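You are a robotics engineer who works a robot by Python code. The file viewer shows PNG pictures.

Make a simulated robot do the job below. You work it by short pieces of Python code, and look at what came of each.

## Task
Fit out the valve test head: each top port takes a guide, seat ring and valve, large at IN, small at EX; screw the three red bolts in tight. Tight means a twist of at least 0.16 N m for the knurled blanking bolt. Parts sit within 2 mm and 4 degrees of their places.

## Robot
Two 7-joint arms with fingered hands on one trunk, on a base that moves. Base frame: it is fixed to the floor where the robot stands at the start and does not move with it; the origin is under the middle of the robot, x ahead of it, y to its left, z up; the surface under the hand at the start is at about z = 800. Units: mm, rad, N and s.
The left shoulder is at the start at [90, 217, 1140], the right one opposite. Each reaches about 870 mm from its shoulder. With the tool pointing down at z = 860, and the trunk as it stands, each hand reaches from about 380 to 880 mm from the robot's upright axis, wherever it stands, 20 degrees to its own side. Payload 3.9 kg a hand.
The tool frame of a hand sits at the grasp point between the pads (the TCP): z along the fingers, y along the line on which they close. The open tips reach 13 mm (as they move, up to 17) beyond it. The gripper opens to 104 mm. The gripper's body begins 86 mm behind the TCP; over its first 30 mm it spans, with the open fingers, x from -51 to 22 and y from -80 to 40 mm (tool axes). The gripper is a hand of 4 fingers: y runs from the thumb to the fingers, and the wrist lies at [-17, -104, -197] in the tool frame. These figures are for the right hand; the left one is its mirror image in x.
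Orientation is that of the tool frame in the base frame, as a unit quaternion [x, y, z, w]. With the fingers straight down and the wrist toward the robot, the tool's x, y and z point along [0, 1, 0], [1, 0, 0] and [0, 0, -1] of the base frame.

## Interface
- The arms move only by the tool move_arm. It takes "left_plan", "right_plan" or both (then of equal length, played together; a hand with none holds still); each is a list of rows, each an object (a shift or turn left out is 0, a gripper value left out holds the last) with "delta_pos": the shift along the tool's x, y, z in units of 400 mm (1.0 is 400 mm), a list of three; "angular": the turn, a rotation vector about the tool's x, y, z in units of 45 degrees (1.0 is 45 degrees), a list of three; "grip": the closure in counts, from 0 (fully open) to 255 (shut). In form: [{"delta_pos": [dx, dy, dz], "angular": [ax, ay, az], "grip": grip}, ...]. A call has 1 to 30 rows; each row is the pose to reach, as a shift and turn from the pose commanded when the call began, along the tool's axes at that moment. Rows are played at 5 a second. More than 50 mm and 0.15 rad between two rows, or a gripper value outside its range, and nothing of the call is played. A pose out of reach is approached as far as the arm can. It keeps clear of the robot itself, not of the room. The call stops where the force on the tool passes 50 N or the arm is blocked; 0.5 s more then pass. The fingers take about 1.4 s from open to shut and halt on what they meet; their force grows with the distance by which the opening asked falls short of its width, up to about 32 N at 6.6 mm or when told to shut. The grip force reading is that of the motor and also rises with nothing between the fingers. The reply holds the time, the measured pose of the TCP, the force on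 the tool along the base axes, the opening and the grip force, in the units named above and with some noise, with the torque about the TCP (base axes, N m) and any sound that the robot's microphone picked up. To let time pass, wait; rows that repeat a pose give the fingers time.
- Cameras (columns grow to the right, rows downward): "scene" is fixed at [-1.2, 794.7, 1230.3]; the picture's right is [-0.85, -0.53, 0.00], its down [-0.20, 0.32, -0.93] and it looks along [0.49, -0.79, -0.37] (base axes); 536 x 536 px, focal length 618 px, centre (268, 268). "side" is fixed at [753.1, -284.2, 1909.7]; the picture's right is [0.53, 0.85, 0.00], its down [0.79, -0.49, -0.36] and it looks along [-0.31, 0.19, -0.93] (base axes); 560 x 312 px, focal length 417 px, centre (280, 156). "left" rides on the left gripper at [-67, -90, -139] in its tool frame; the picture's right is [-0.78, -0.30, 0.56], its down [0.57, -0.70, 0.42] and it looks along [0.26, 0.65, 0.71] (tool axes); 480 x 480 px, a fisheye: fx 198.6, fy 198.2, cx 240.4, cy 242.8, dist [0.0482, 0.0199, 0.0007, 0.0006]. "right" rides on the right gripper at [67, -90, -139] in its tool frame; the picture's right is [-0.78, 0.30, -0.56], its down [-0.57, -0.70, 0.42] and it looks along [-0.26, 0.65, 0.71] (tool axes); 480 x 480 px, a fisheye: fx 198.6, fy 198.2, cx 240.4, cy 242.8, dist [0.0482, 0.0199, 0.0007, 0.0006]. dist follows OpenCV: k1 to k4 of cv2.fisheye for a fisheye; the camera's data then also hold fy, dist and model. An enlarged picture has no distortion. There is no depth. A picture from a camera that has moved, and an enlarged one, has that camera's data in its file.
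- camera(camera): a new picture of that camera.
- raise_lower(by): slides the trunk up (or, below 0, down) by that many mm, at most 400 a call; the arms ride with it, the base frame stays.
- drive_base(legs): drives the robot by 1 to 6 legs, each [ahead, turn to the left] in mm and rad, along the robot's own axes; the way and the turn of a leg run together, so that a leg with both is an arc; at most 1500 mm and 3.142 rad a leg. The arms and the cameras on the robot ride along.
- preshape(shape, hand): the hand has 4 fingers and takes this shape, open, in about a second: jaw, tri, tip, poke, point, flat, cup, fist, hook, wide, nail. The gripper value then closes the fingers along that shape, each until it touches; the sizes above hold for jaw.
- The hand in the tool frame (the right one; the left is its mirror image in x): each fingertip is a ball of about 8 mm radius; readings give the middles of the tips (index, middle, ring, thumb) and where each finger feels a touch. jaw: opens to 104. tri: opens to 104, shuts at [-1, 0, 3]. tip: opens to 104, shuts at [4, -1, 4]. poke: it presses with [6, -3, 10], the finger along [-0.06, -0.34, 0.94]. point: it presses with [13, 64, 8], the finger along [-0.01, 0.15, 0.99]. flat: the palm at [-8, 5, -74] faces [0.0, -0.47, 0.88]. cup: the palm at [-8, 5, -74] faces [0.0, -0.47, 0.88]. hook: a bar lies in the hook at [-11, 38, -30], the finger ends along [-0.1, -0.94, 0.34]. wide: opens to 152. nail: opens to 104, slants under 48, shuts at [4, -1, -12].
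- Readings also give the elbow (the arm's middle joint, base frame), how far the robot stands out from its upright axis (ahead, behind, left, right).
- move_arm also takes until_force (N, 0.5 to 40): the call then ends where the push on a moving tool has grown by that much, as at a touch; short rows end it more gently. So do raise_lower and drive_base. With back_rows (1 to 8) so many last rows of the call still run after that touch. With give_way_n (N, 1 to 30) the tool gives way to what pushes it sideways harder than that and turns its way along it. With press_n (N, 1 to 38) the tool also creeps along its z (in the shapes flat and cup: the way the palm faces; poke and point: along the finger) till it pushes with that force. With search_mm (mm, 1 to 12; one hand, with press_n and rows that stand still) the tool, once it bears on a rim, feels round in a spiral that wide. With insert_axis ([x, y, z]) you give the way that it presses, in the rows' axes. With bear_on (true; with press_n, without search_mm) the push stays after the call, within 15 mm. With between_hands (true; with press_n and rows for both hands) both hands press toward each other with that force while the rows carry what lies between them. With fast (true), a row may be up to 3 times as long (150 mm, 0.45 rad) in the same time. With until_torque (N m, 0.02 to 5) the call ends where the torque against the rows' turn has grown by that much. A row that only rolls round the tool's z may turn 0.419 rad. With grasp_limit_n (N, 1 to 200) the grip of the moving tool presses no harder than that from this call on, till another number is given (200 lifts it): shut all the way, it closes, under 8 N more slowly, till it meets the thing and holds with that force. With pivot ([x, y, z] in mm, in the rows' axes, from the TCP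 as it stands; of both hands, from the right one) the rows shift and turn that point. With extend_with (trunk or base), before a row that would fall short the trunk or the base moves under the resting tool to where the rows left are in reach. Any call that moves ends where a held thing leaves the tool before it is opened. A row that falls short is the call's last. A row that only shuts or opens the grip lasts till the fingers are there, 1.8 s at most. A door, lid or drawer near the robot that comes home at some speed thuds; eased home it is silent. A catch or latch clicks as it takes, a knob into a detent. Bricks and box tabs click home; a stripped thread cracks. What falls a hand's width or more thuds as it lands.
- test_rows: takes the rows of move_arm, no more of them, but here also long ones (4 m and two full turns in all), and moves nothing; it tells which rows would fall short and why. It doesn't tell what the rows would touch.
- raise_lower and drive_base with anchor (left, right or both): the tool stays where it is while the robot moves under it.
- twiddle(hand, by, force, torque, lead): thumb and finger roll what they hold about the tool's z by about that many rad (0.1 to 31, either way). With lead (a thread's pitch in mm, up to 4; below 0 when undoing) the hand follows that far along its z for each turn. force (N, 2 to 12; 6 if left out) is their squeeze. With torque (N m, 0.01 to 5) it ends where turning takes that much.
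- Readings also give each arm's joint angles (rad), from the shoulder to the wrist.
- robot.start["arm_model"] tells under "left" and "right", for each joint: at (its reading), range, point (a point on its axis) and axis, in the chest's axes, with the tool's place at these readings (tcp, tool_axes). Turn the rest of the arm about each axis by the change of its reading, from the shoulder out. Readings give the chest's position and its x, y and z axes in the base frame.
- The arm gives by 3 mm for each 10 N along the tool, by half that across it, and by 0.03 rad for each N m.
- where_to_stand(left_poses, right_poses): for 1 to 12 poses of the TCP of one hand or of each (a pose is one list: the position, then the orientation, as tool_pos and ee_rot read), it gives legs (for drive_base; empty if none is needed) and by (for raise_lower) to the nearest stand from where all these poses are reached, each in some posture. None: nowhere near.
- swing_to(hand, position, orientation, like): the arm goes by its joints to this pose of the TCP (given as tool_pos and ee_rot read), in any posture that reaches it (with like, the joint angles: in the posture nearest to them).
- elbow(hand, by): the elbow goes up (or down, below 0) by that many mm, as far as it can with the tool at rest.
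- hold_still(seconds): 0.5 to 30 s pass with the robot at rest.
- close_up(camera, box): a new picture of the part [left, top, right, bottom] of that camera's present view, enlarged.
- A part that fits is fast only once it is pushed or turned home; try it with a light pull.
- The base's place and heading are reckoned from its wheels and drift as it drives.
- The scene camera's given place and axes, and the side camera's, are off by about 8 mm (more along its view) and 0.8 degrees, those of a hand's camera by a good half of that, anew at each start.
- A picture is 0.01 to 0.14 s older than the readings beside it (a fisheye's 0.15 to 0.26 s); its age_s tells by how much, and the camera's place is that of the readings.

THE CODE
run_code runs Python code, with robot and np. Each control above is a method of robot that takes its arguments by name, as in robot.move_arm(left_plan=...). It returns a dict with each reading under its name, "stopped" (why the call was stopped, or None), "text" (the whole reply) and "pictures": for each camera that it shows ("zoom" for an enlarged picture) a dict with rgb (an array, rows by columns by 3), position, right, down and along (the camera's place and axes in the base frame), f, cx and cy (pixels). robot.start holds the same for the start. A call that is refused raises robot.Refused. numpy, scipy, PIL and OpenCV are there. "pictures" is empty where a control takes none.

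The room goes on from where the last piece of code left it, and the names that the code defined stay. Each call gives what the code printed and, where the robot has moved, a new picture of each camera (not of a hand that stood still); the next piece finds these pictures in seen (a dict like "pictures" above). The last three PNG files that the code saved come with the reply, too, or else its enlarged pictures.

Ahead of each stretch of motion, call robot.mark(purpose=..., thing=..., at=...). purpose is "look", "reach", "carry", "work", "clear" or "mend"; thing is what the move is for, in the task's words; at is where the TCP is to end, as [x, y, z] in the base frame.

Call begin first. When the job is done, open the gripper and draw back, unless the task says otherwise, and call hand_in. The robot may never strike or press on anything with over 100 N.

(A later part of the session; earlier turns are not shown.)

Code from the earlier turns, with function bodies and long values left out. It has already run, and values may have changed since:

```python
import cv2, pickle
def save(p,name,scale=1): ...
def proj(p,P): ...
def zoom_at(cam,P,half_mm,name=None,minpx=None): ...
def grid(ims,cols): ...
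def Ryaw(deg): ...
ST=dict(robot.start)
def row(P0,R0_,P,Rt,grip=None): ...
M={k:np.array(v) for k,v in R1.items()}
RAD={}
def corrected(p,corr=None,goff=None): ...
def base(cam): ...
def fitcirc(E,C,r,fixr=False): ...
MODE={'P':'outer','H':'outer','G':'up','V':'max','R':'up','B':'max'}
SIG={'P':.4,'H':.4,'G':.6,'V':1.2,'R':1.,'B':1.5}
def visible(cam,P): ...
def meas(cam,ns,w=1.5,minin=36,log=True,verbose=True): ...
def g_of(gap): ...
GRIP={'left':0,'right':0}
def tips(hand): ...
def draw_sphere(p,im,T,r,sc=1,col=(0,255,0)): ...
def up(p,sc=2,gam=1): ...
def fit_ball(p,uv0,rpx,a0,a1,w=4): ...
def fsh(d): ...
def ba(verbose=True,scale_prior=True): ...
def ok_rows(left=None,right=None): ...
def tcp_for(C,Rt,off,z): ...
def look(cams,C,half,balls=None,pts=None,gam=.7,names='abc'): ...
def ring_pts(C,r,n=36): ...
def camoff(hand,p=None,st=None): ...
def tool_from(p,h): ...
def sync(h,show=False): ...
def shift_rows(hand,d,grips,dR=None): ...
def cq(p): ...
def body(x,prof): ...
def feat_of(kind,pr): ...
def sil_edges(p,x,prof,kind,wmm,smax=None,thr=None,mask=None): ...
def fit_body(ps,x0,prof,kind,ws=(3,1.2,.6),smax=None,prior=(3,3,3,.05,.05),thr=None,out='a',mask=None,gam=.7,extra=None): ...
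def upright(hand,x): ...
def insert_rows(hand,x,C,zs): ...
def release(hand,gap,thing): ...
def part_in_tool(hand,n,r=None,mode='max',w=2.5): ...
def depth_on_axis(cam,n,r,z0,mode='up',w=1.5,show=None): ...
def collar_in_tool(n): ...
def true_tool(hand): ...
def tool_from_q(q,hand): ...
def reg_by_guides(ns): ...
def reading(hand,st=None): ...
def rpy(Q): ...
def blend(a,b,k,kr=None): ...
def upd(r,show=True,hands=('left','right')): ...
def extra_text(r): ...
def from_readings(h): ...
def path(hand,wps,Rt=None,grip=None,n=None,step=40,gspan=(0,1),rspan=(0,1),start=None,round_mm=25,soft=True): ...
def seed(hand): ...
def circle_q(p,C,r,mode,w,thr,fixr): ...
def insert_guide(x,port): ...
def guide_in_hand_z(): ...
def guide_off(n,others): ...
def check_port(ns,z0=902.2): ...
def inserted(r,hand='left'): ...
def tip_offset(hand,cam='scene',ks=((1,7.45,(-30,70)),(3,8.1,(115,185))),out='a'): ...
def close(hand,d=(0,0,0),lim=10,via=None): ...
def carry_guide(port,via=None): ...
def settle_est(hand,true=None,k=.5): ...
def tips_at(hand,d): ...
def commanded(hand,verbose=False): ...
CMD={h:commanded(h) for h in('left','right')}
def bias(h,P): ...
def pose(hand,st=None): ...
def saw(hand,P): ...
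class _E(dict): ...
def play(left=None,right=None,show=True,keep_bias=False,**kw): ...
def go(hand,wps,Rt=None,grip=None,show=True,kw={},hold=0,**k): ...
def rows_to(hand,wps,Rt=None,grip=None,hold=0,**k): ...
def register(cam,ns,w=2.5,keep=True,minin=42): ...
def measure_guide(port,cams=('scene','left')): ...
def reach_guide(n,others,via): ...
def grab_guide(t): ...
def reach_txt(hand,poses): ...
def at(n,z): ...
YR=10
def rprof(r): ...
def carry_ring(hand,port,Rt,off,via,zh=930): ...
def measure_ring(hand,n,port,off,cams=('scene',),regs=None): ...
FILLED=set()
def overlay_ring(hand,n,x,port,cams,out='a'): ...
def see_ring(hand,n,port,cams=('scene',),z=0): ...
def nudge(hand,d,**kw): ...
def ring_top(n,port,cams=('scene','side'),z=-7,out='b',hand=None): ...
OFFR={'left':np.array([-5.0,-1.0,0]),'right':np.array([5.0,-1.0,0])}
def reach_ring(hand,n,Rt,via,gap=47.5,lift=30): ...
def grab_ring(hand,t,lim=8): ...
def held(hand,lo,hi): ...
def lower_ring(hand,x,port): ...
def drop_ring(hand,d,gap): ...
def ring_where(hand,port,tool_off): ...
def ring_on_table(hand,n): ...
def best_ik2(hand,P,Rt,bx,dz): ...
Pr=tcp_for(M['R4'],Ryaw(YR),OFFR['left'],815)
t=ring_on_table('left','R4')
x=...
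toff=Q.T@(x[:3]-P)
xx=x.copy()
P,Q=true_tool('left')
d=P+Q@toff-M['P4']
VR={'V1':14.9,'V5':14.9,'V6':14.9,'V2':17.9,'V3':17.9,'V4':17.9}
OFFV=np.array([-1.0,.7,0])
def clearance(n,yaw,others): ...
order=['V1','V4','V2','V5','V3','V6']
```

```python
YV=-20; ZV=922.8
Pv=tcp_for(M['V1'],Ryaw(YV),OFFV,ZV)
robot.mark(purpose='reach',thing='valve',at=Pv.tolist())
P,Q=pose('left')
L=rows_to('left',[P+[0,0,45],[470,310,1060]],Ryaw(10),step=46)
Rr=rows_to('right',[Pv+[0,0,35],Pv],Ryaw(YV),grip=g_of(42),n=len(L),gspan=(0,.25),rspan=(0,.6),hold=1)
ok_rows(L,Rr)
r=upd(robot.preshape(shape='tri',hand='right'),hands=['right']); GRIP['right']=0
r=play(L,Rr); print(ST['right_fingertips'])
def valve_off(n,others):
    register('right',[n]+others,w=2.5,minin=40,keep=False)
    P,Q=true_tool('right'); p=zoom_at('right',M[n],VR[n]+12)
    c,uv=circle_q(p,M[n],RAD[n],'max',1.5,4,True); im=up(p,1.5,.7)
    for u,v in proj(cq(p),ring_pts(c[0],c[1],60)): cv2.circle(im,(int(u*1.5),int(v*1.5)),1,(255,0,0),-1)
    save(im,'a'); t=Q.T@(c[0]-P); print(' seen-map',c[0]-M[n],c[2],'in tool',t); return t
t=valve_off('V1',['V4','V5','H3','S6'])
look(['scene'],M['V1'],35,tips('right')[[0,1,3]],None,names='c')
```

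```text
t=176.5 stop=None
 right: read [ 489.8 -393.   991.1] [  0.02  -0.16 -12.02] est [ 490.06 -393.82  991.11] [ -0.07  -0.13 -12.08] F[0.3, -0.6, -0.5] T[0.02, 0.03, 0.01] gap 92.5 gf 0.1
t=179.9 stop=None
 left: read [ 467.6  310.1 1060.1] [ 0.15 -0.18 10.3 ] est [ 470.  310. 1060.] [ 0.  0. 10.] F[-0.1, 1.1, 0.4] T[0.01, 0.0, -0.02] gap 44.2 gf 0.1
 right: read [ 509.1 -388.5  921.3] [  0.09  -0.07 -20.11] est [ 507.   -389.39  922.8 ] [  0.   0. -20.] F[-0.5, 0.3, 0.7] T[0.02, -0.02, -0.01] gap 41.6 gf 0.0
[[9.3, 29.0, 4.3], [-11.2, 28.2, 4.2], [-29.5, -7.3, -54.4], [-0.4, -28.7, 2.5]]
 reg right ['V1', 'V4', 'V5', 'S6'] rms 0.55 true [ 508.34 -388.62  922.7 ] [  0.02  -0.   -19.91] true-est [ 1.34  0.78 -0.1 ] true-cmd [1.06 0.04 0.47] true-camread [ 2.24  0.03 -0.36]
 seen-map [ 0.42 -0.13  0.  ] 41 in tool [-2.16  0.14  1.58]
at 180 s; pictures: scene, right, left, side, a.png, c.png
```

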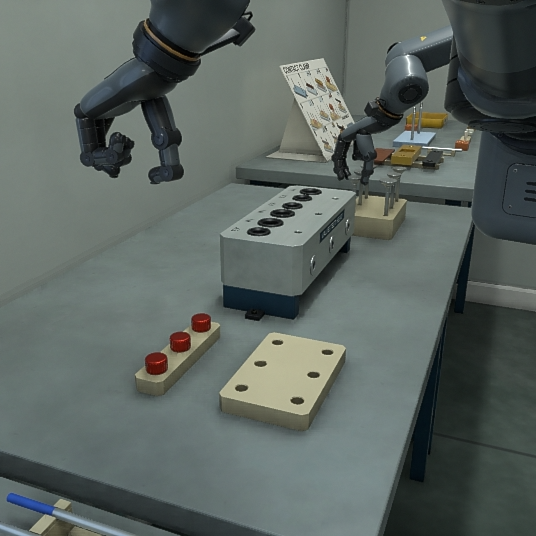

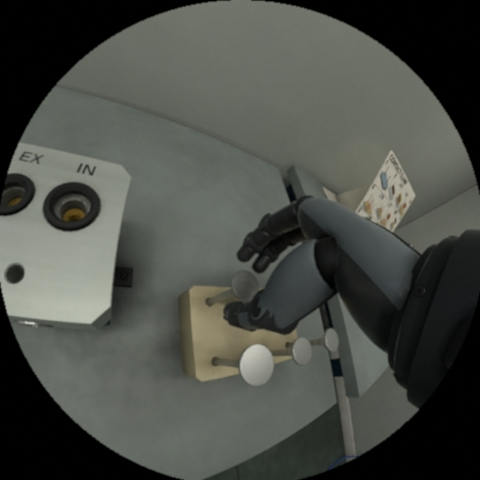

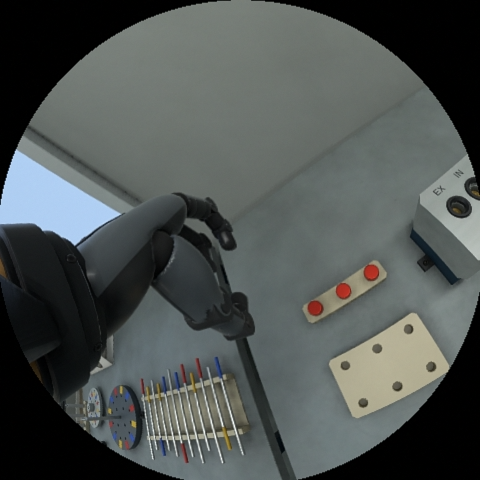

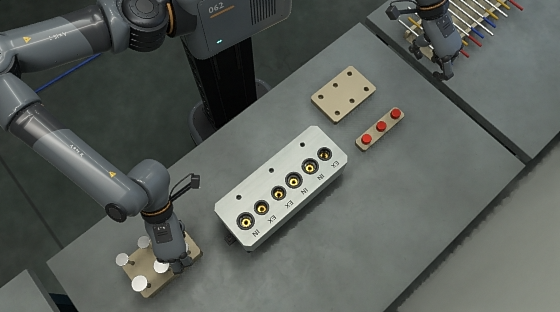

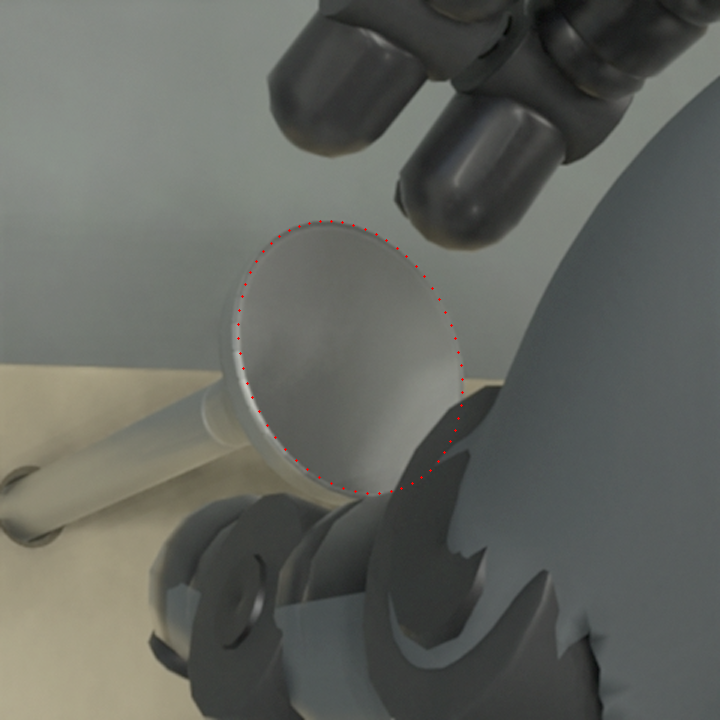

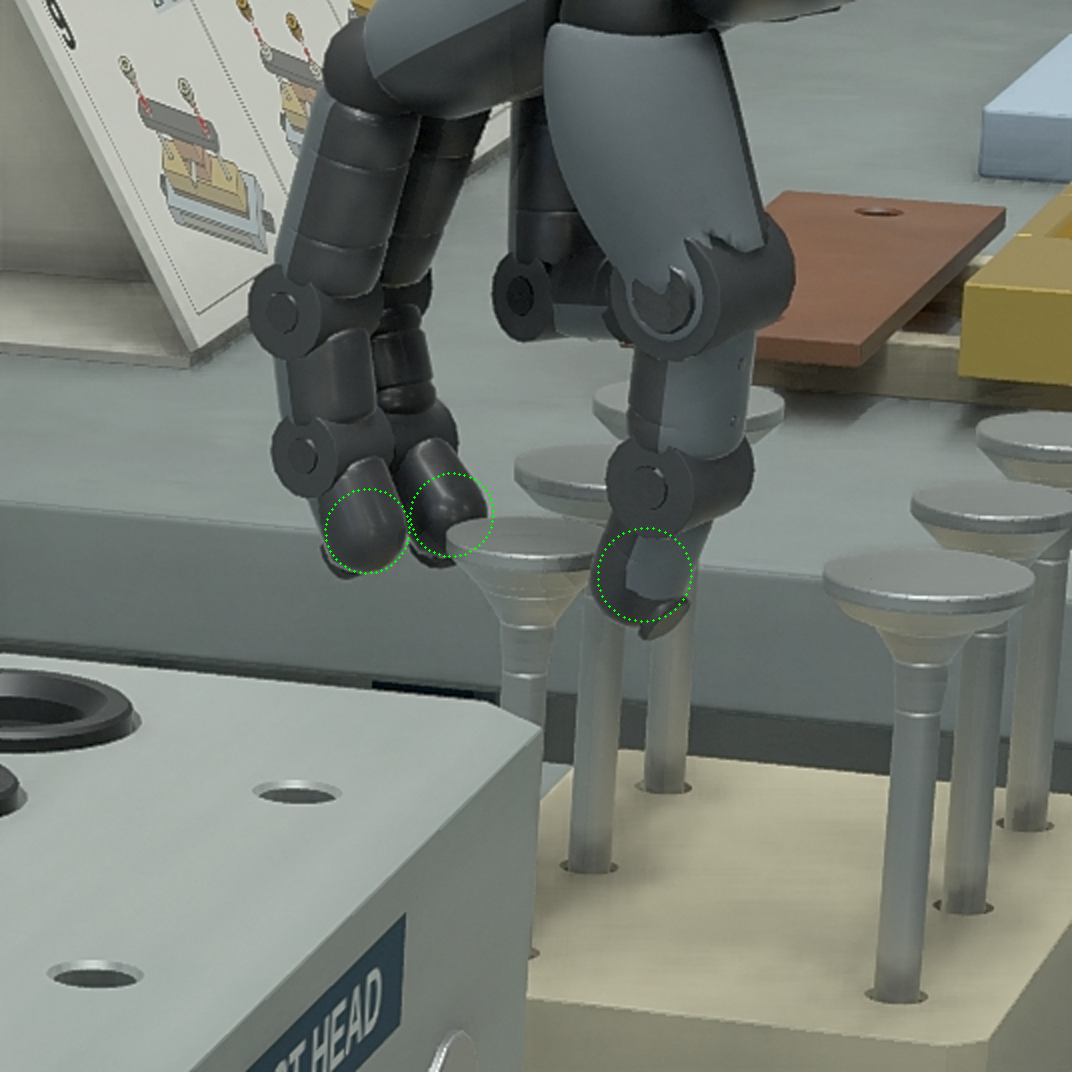

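```python
ZV=922.5
def grab_valve(t):
    P,Q=pose('right'); d=Q@(t-OFFV); d[2]=ZV-P[2]
    if np.linalg.norm(d)<.8: d=np.zeros(3)
    print(' shift',d); close('right',d,lim=10)
def carry_valve(port,zh,yaw=5,off=(-1,.7,0)):
    P,Q=pose('right'); Ph=tcp_for(M[port],Ryaw(yaw),np.array(off,float),zh)
    robot.mark(purpose='carry',thing='valve',at=[Ph[0],Ph[1],934])
    C0,Q0=CMD['right']; lift=[row(C0,Q0,C0+[0,0,z],Q0) for z in(5,15,30)]
    w=[np.array([C0[0],C0[1],zh+8])]+[a-bias('right',a) for a in(Ph+[0,0,8],Ph)]
    rows=path('right',w,Ryaw(yaw),None,start=(C0+[0,0,30],Q0),step=36,rspan=(.25,.85),round_mm=30)
    for x in rows: x['delta_pos']=[float(v) for v in np.array(x['delta_pos'])+Q0.T@np.array([0,0,30.])/400]
    rows=lift+rows+[rows[-1]]; ok_rows(right=rows); r=play(right=rows); print(' ',ST['right_fingertips'],ST.get('right_touch')); return r
grab_valve(t)
look(['scene'],M['V1'],35,None,None,names='c')
if held('right',17,30):
    carry_valve('P1',1050)
    register('right',['H1','H2','H3','S2','S3','S4','S5'],minin=40,keep=False)
    P,Q=true_tool('right')
    look(['scene','right'],P-[0,0,62],75,None,ring_pts(M['P1']+[0,0,3],13.9),names='ab')
```

```text
shift [-0.92 -0.9  -0.2 ]
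t=181.8 stop=None
 right: read [ 507.2 -388.4  921.3] [  0.09  -0.07 -20.11] est [ 507.42 -389.52  922.5 ] [  0.   0. -20.] F[-1.1, 0.3, 0.3] T[0.03, -0.02, 0.0] gap 24.9 gf 8.3
  [[8.0, 17.7, 4.3], [-11.1, 17.6, 4.1], [-29.7, -6.5, -57.7], [0.5, -20.7, 2.2]] [[5.8, 13.5, 2.4], [-8.2, 12.8, 2.8], None, [-0.7, -15.1, 2.4]]
t=186.5 stop=None
 right: read [ 486.    24.5 1050.6] [ 0.08 -0.08  5.03] est [ 485.7    23.55 1050.  ] [0. 0. 5.] F[-0.5, -0.2, -0.9] T[0.02, 0.02, -0.04] gap 22.6 gf 10.0
  [[8.0, 17.7, 4.3], [-11.1, 17.6, 4.1], [-29.4, -3.5, -63.3], [0.5, -20.7, 2.2]] [[5.8, 12.8, 4.3], [-7.8, 13.3, 3.6], None, [0.6, -15.1, 2.3]]
 reg right ['H1', 'H2', 'H3', 'S2', 'S3', 'S4', 'S5'] rms 0.42 true [ 485.19   24.17 1051.1 ] [-0.04 -0.03  5.1 ] true-est [-0.51  0.63  1.1 ] true-cmd [-0.28  0.19  1.64] true-camread [ 1.27  1.11 -0.26]
at 187 s; pictures: scene, right, side, c.png, a.png, b.png
```

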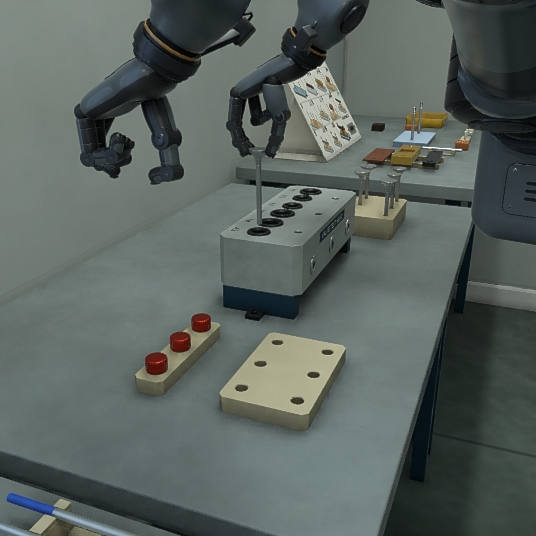

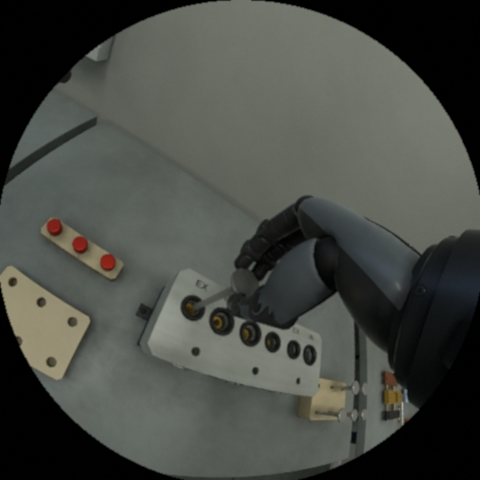

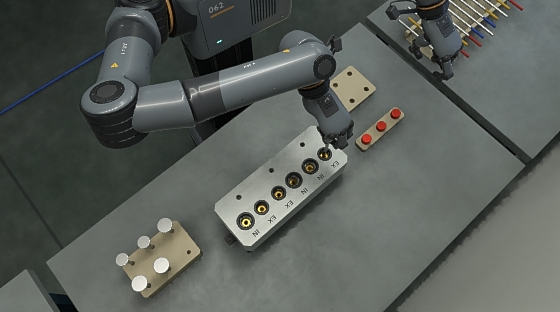

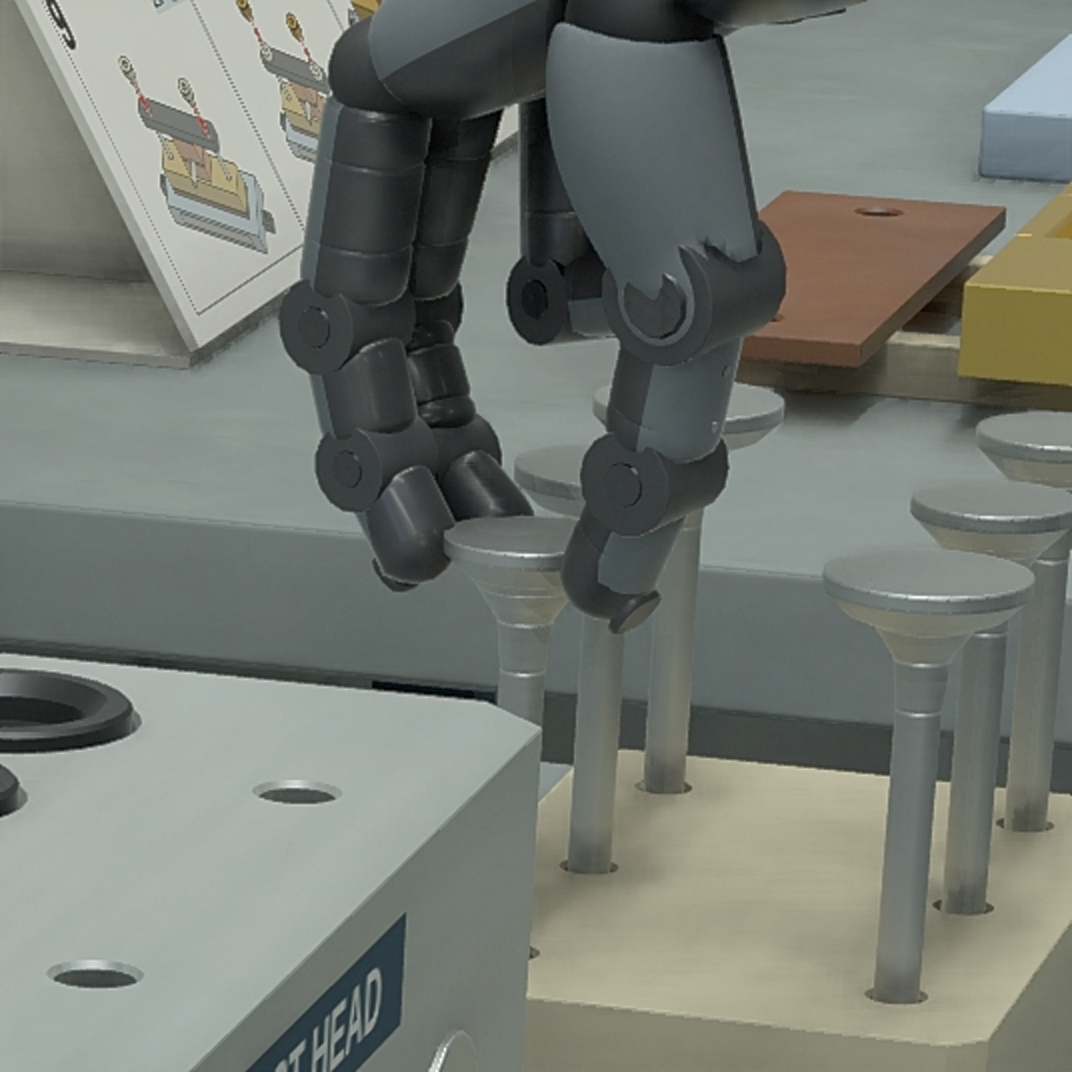

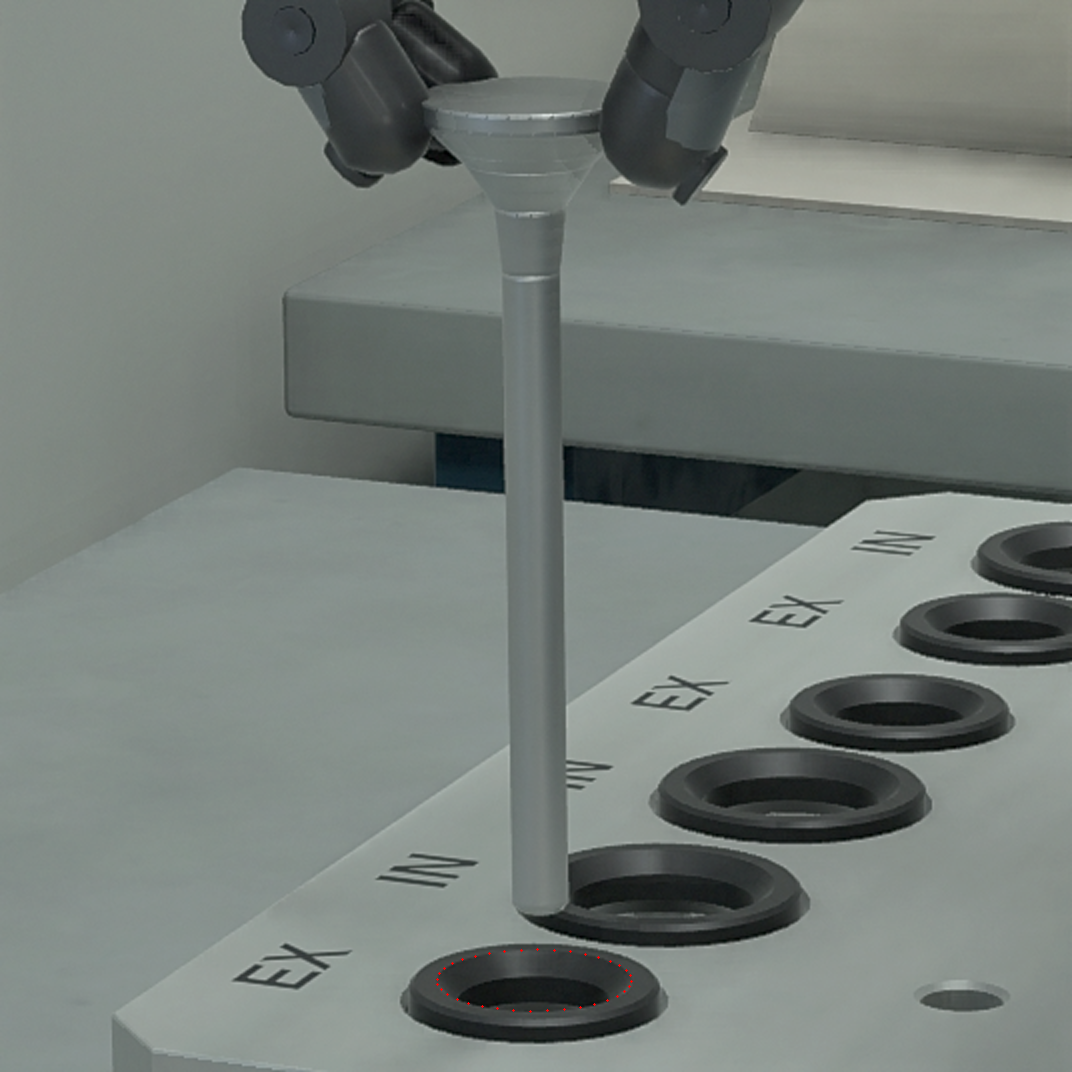

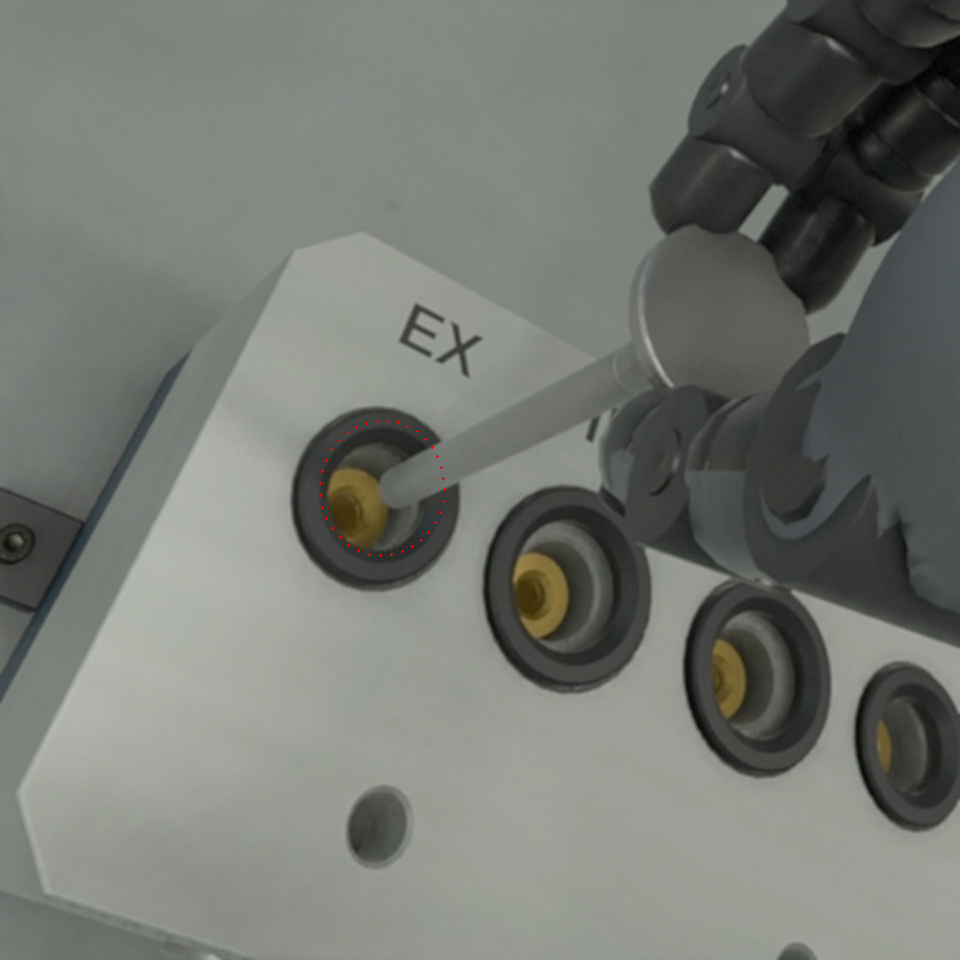

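```python
VPROF=[(0,3.1),(.9,3.97),(88,3.97)]; VL=115.0
def measure_valve(n,port,regs=None,cams=('scene',),do_reg=True):
    if do_reg: register('right',regs or ['H1','H2','H3']+[f'S{i}' for i in range(1,7) if f'P{i}' not in VDONE and f'P{i}'!=port],minin=40,keep=False)
    P,Q=true_tool('right'); H=P+Q@[-1,0,1.4]
    p=zoom_at('right',H,VR[n]+10); c,uv=circle_q(p,H,RAD[n],'max',2.0,4,True); Hc=c[0] if c is not None and c[2]>=25 else H
    print(' head in tool',Q.T@(Hc-P),None if c is None else c[2])
    im=up(p,1.0,.8)
    for u,v in proj(cq(p),ring_pts(Hc,RAD[n],60)): cv2.circle(im,(int(u),int(v)),1,(255,0,0),-1)
    for cm in cams: base(cm)
    x0=np.array([*(Hc-[0,0,VL]),0,0])
    ps=[zoom_at(cm,x0[:3]+[0,0,38],50 if cm!='right' else 26) for cm in list(cams)+['right']]
    ex=lambda y:(y[:2]+y[3:]*VL-Hc[:2])/.12
    x=fit_body(ps,x0,VPROF,'any',ws=(3.2,1.6,.8,.5),smax=(0,84),thr=2.5,prior=(3,3,1.5,.05,.05),extra=ex,gam=.9)
    save(im,'b')
    print(' tip - port',x[:3]-M[port],'head - port',(x[:2]+x[3:]*VL)-M[port][:2],'tip in tool',Q.T@(x[:3]-P)); return x
VDONE=set()
x=measure_valve('V1','P1',do_reg=False)
```

```text
head in tool [-1.   0.   1.4] 21
 fit [484.84  23.66 933.17] lean deg [0.74 0.  ] sd [0.04 0.05 0.13] [0.05 0.05] [('scene', 212, 212, np.float64(-0.01)), ('right', 143, 143, np.float64(-0.01))]
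 tip - port [-1.65  1.05 12.79] head - port [-0.16  1.06] tip in tool [ -0.39  -0.47 117.93]
at 187 s; pictures: a.png, b.png
```

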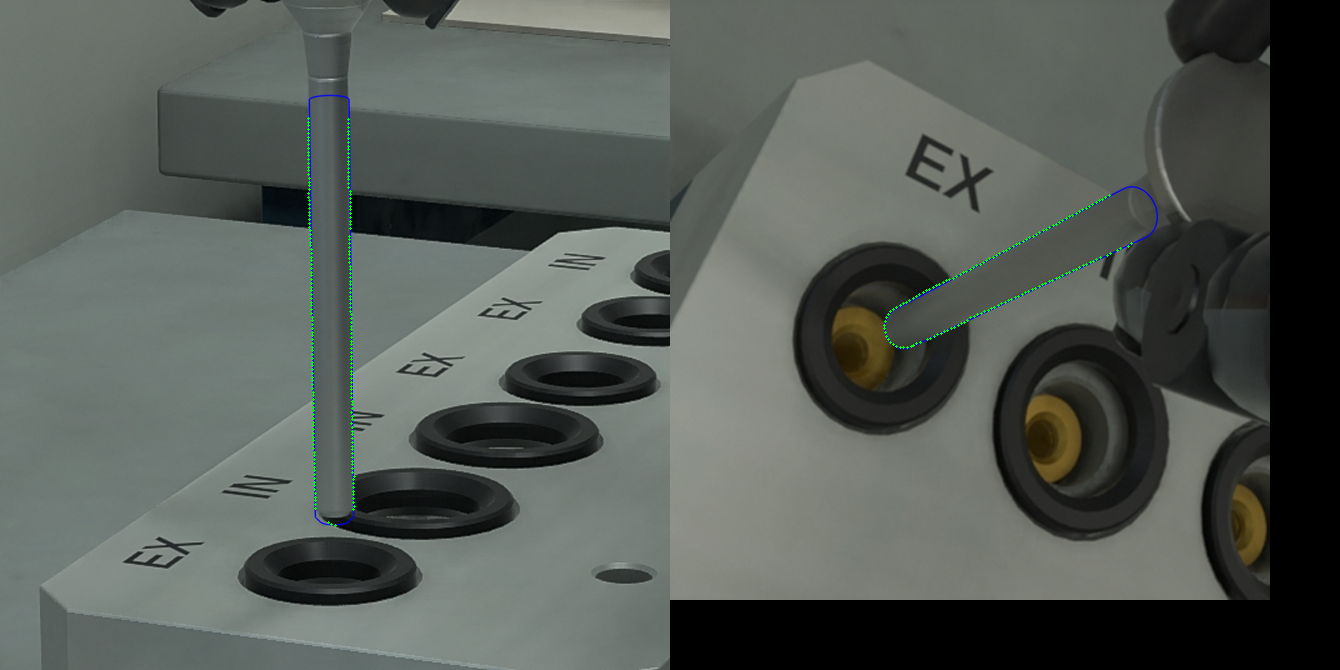

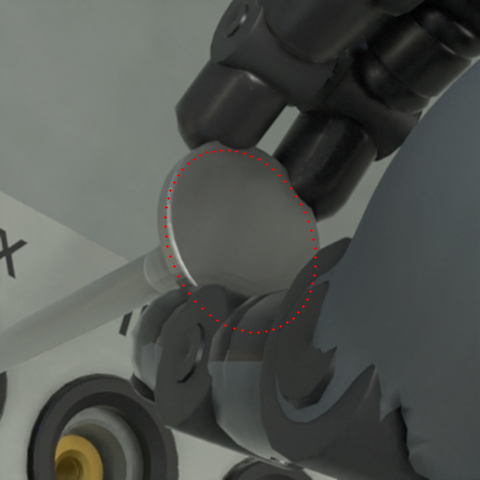

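```python
def insert_valve(x,port):
    P,Q=pose('right'); z=P[2]
    rows=insert_rows('right',x,M[port],[z-8,z-20,z-32,z-45,z-65,z-85,948,936]); ok_rows(right=rows)
    r=play(right=rows,until_force=5,keep_bias=True); print(' ',ST.get('right_touch')); return r
x[:2]+=[-.2,.15]
r=insert_valve(x,'P1')
look(['scene'],M['P1']+[0,0,10],35,None,None,names='c')
```

```text
t=191.6 stop=None
 right: read [486.6  23.2 934.6] [-0.11 -0.72  5.11] est [485.51  22.96 936.  ] [-0.06 -0.74  5.  ] F[-0.8, 0.4, -1.0] T[0.0, 0.03, -0.01] gap 22.0 gf 9.9
  [[5.3, 13.1, 4.4], [-8.1, 12.6, 4.4], None, [-0.4, -14.6, 2.7]]
at 192 s; pictures: scene, right, side, c.png
```

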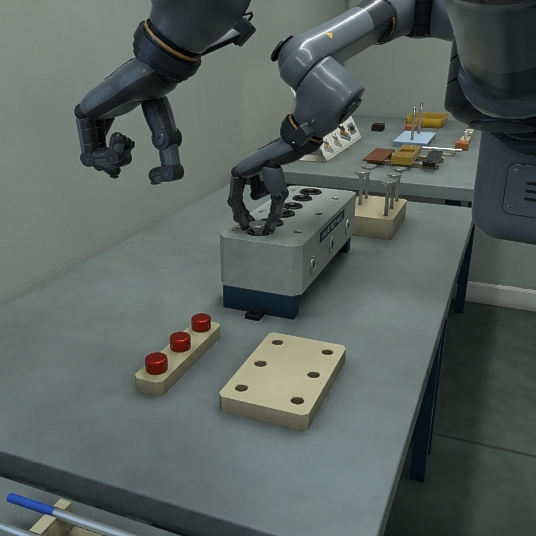

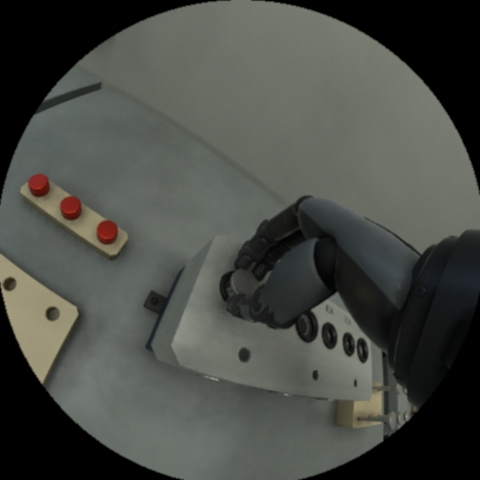

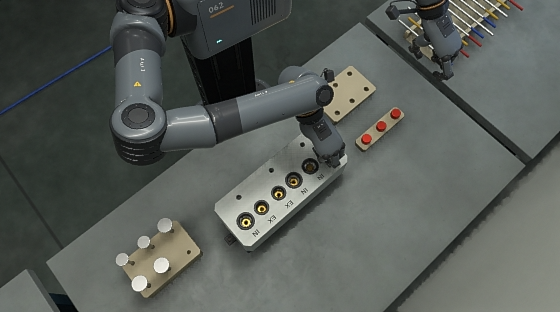

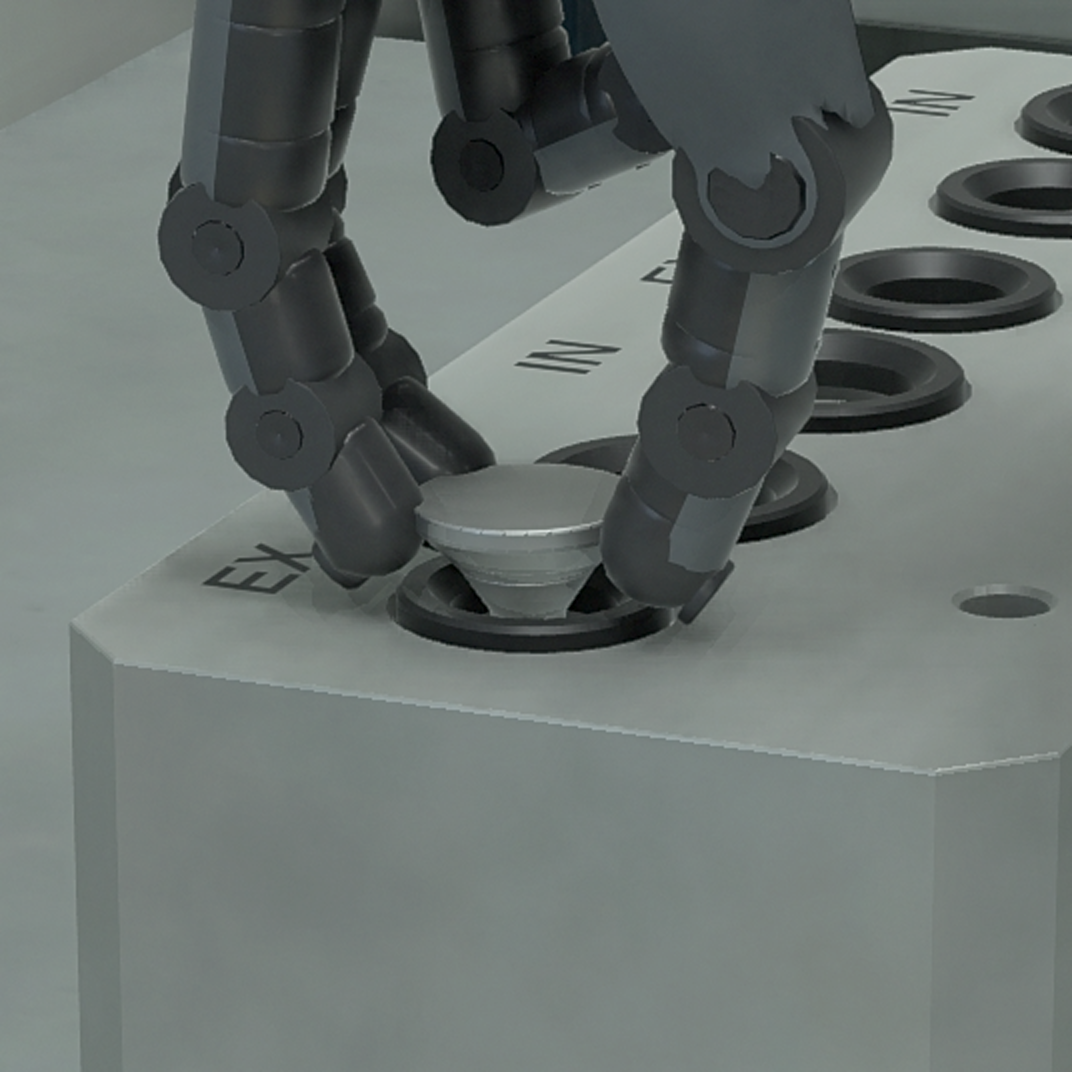

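```python
def reach_valve(n,others,yaw=-20):
    P,Q=pose('right'); Pv=tcp_for(M[n],Ryaw(yaw),OFFV,ZV)
    robot.mark(purpose='reach',thing='valve',at=Pv.tolist())
    go('right',[P+[0,0,30],Pv+[0,0,45],Pv],Ryaw(yaw),grip=g_of(2*VR[n]+12),step=44,rspan=(.1,.8),gspan=(.1,.3),hold=1,round_mm=20)
    return valve_off(n,others)
def valve_seat(ports,out='b'):
    base('scene'); base('side'); ims=[]
    for port,n in ports:
        for c in('scene','side'):
            p=zoom_at(c,M[port],28); q=corrected(p); im=up(p,1.4,.7); u,v=proj(q,M[port])[0]*1.4; h=int(28*p['f']/np.linalg.norm(M[port]-q['position'])*1.4)
            im=im[max(0,int(v)-h):int(v)+h,max(0,int(u)-h):int(u)+h]; ims.append(cv2.resize(im,(440,440),interpolation=cv2.INTER_CUBIC))
        print(port,'valve top',depth_on_axis('side',port,RAD[n],M[port][2]+5.5,'dn',1.5))
    save(grid(ims,4 if len(ims)>2 else 2),out)
release('right',42,'valve'); VDONE.add('P1')
t=reach_valve('V4',['V2','V5','V6','H3','S6'])
valve_seat([('P1','V1')])
look(['scene'],M['V4'],35,tips('right')[[0,1,3]],None,names='c')
```

```text
t=196.3 stop=None
 right: read [ 437.8 -400.   921.3] [ -0.03   0.16 -19.95] est [ 438.08 -401.21  922.5 ] [  0.   0. -20.] F[-0.7, -0.3, -0.3] T[0.01, 0.02, -0.01] gap 46.1 gf 0.1
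 reg right ['V4', 'H3', 'S6'] rms 0.16 true [ 438.05 -399.34  923.08] [  0.05  -0.   -19.82] true-est [-0.03  1.87  0.58] true-cmd [0.39 1.55 1.1 ] true-camread [-0.09 -0.23 -1.06]
 seen-map [-0.03  0.05  0.  ] 44 in tool [-2.71  1.31  1.9 ]
P1 valve top (np.float64(6.73111599592346), np.float64(0.18684105572320117), np.float64(14.575230866827432), np.int64(72))
at 196 s; pictures: scene, right, side, a.png, b.png, c.png
```

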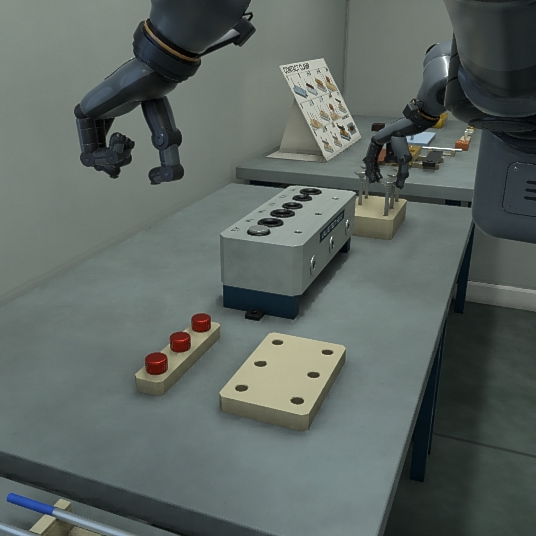

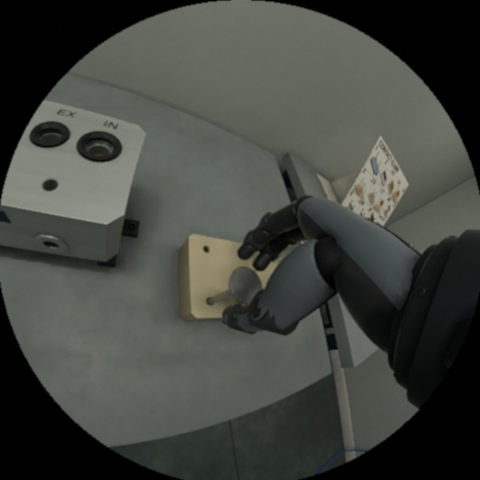

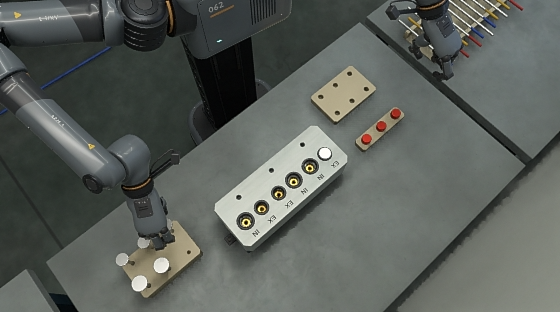

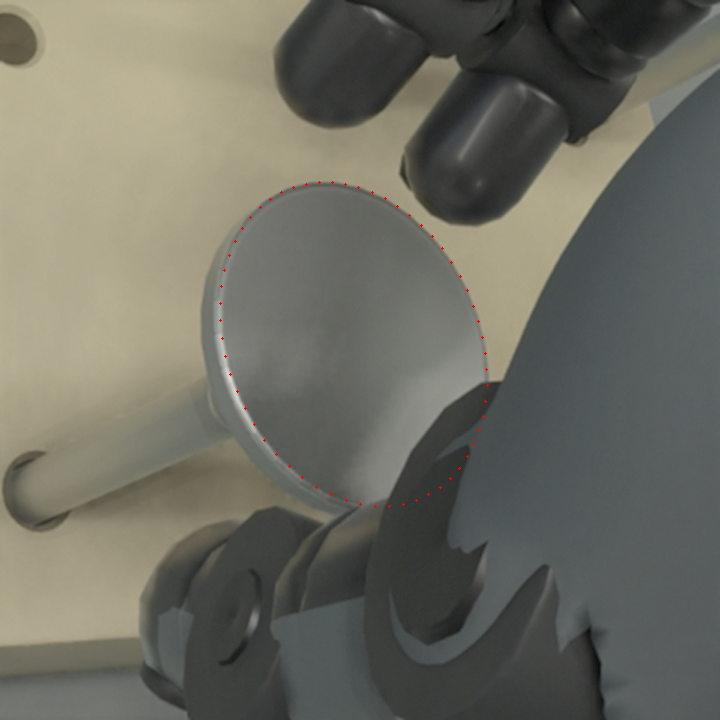

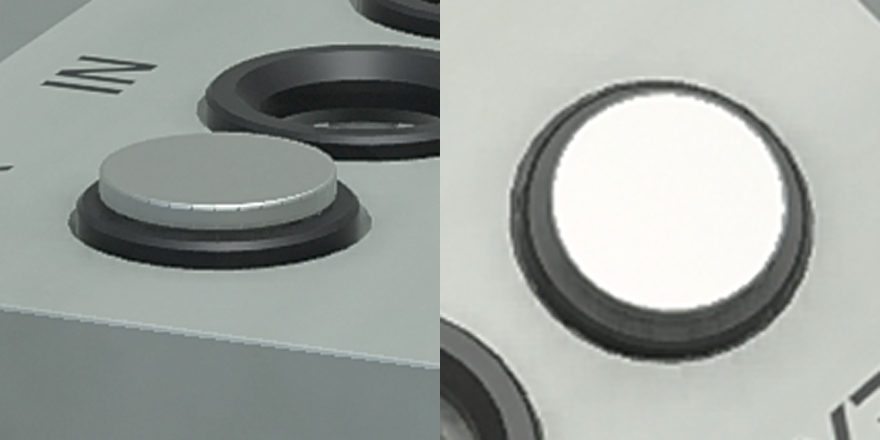

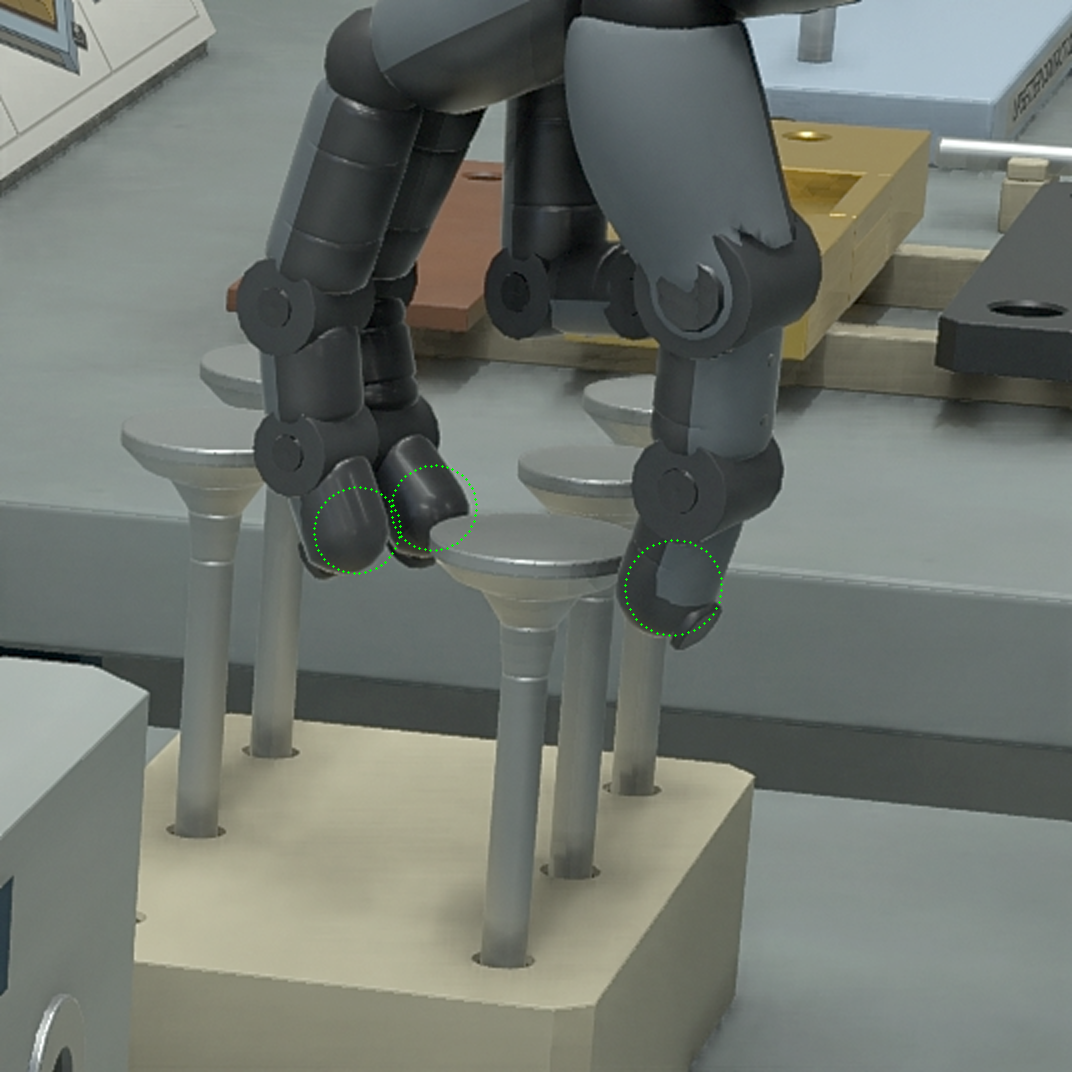

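```python
VL=116.0
def measure_valve(n,port,regs=None,cams=('scene',),do_reg=True):
    if do_reg: register('right',regs or ['H1','H2','H3']+[f'S{i}' for i in range(1,7) if f'P{i}' not in VDONE and f'P{i}'!=port]+[f'T{i}' for i in range(1,7) if f'P{i}' in VDONE],minin=40,keep=False)
    P,Q=true_tool('right'); Hc=P+Q@[-1,.4,1.0]
    for cm in cams: base(cm)
    x0=np.array([*(Hc-[0,0,VL]),0,0])
    ps=[zoom_at(cm,x0[:3]+[0,0,38],50 if cm!='right' else 26) for cm in list(cams)+['right']]
    ex=lambda y:(y[:2]+y[3:]*VL-Hc[:2])/.4
    x=fit_body(ps,x0,VPROF,'any',ws=(3.2,1.6,.8,.5),smax=(0,84),thr=2.5,prior=(3,3,.3,.05,.05),extra=ex,gam=.9)
    print(' tip - port',x[:3]-M[port],'head - port',(x[:2]+x[3:]*VL)-M[port][:2],'tip in tool',Q.T@(x[:3]-P)); return x
for i,r_ in zip(range(1,7),[14.58,17.56,17.56,14.58,14.58,17.56]):
    M[f'T{i}']=M[f'P{i}']+[0,0,6.7]; RAD[f'T{i}']=r_
MODE['T']='max'; SIG['T']=1.6
grab_valve(np.array([-3,.7,0]))
if held('right',24,36):
    carry_valve('P2',1050)
    x=measure_valve('V4','P2')
```

```text
shift [-0.68 -1.88 -0.58]
t=198.0 stop=None
 right: read [ 437.  -401.6  921.6] [ -0.03   0.16 -19.95] est [ 437.36 -401.22  922.5 ] [  0.   0. -20.] F[-0.4, 0.5, 0.2] T[0.02, 0.01, -0.03] gap 29.3 gf 10.1
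  [[9.1, 22.2, 4.1], [-10.4, 21.0, 4.8], [-30.7, -7.5, -58.4], [0.2, -23.0, 2.8]] [[5.6, 16.9, 4.1], [-7.6, 15.4, 4.1], None, [0.9, -17.2, 2.5]]
t=202.8 stop=None
 right: read [ 492.9  -26.5 1048.1] [-0.08  0.08  5.11] est [ 494.14  -25.82 1050.  ] [0. 0. 5.] F[-0.4, 0.7, -0.1] T[0.0, 0.02, -0.04] gap 29.3 gf 9.9
  [[9.1, 22.2, 4.1], [-10.4, 21.0, 4.8], [-30.3, -5.3, -63.9], [0.2, -23.0, 2.8]] [[5.7, 17.6, 4.4], [-8.9, 17.5, 4.0], None, [1.6, -16.7, 2.9]]
 reg right ['H1', 'H2', 'H3', 'S3', 'S4', 'S5', 'S6'] rms 0.33 true [ 493.84  -26.76 1049.06] [-0.03  0.03  5.15] true-est [-0.3  -0.94 -0.94] true-cmd [-0.57 -0.75  0.69] true-camread [0.27 0.17 1.54]
 fit [494.73 -25.38 932.33] lean deg [ 1.1  -0.79] sd [0.04 0.05 0.07] [0.05 0.05] [('scene', 216, 216, np.float64(0.01)), ('right', 151, 151, np.float64(0.04))]
 tip - port [-0.19  1.38 11.95] head - port [ 2.03 -0.23] tip in tool [  1.37   1.07 116.72]
at 203 s; pictures: scene, right, side, a.png
```

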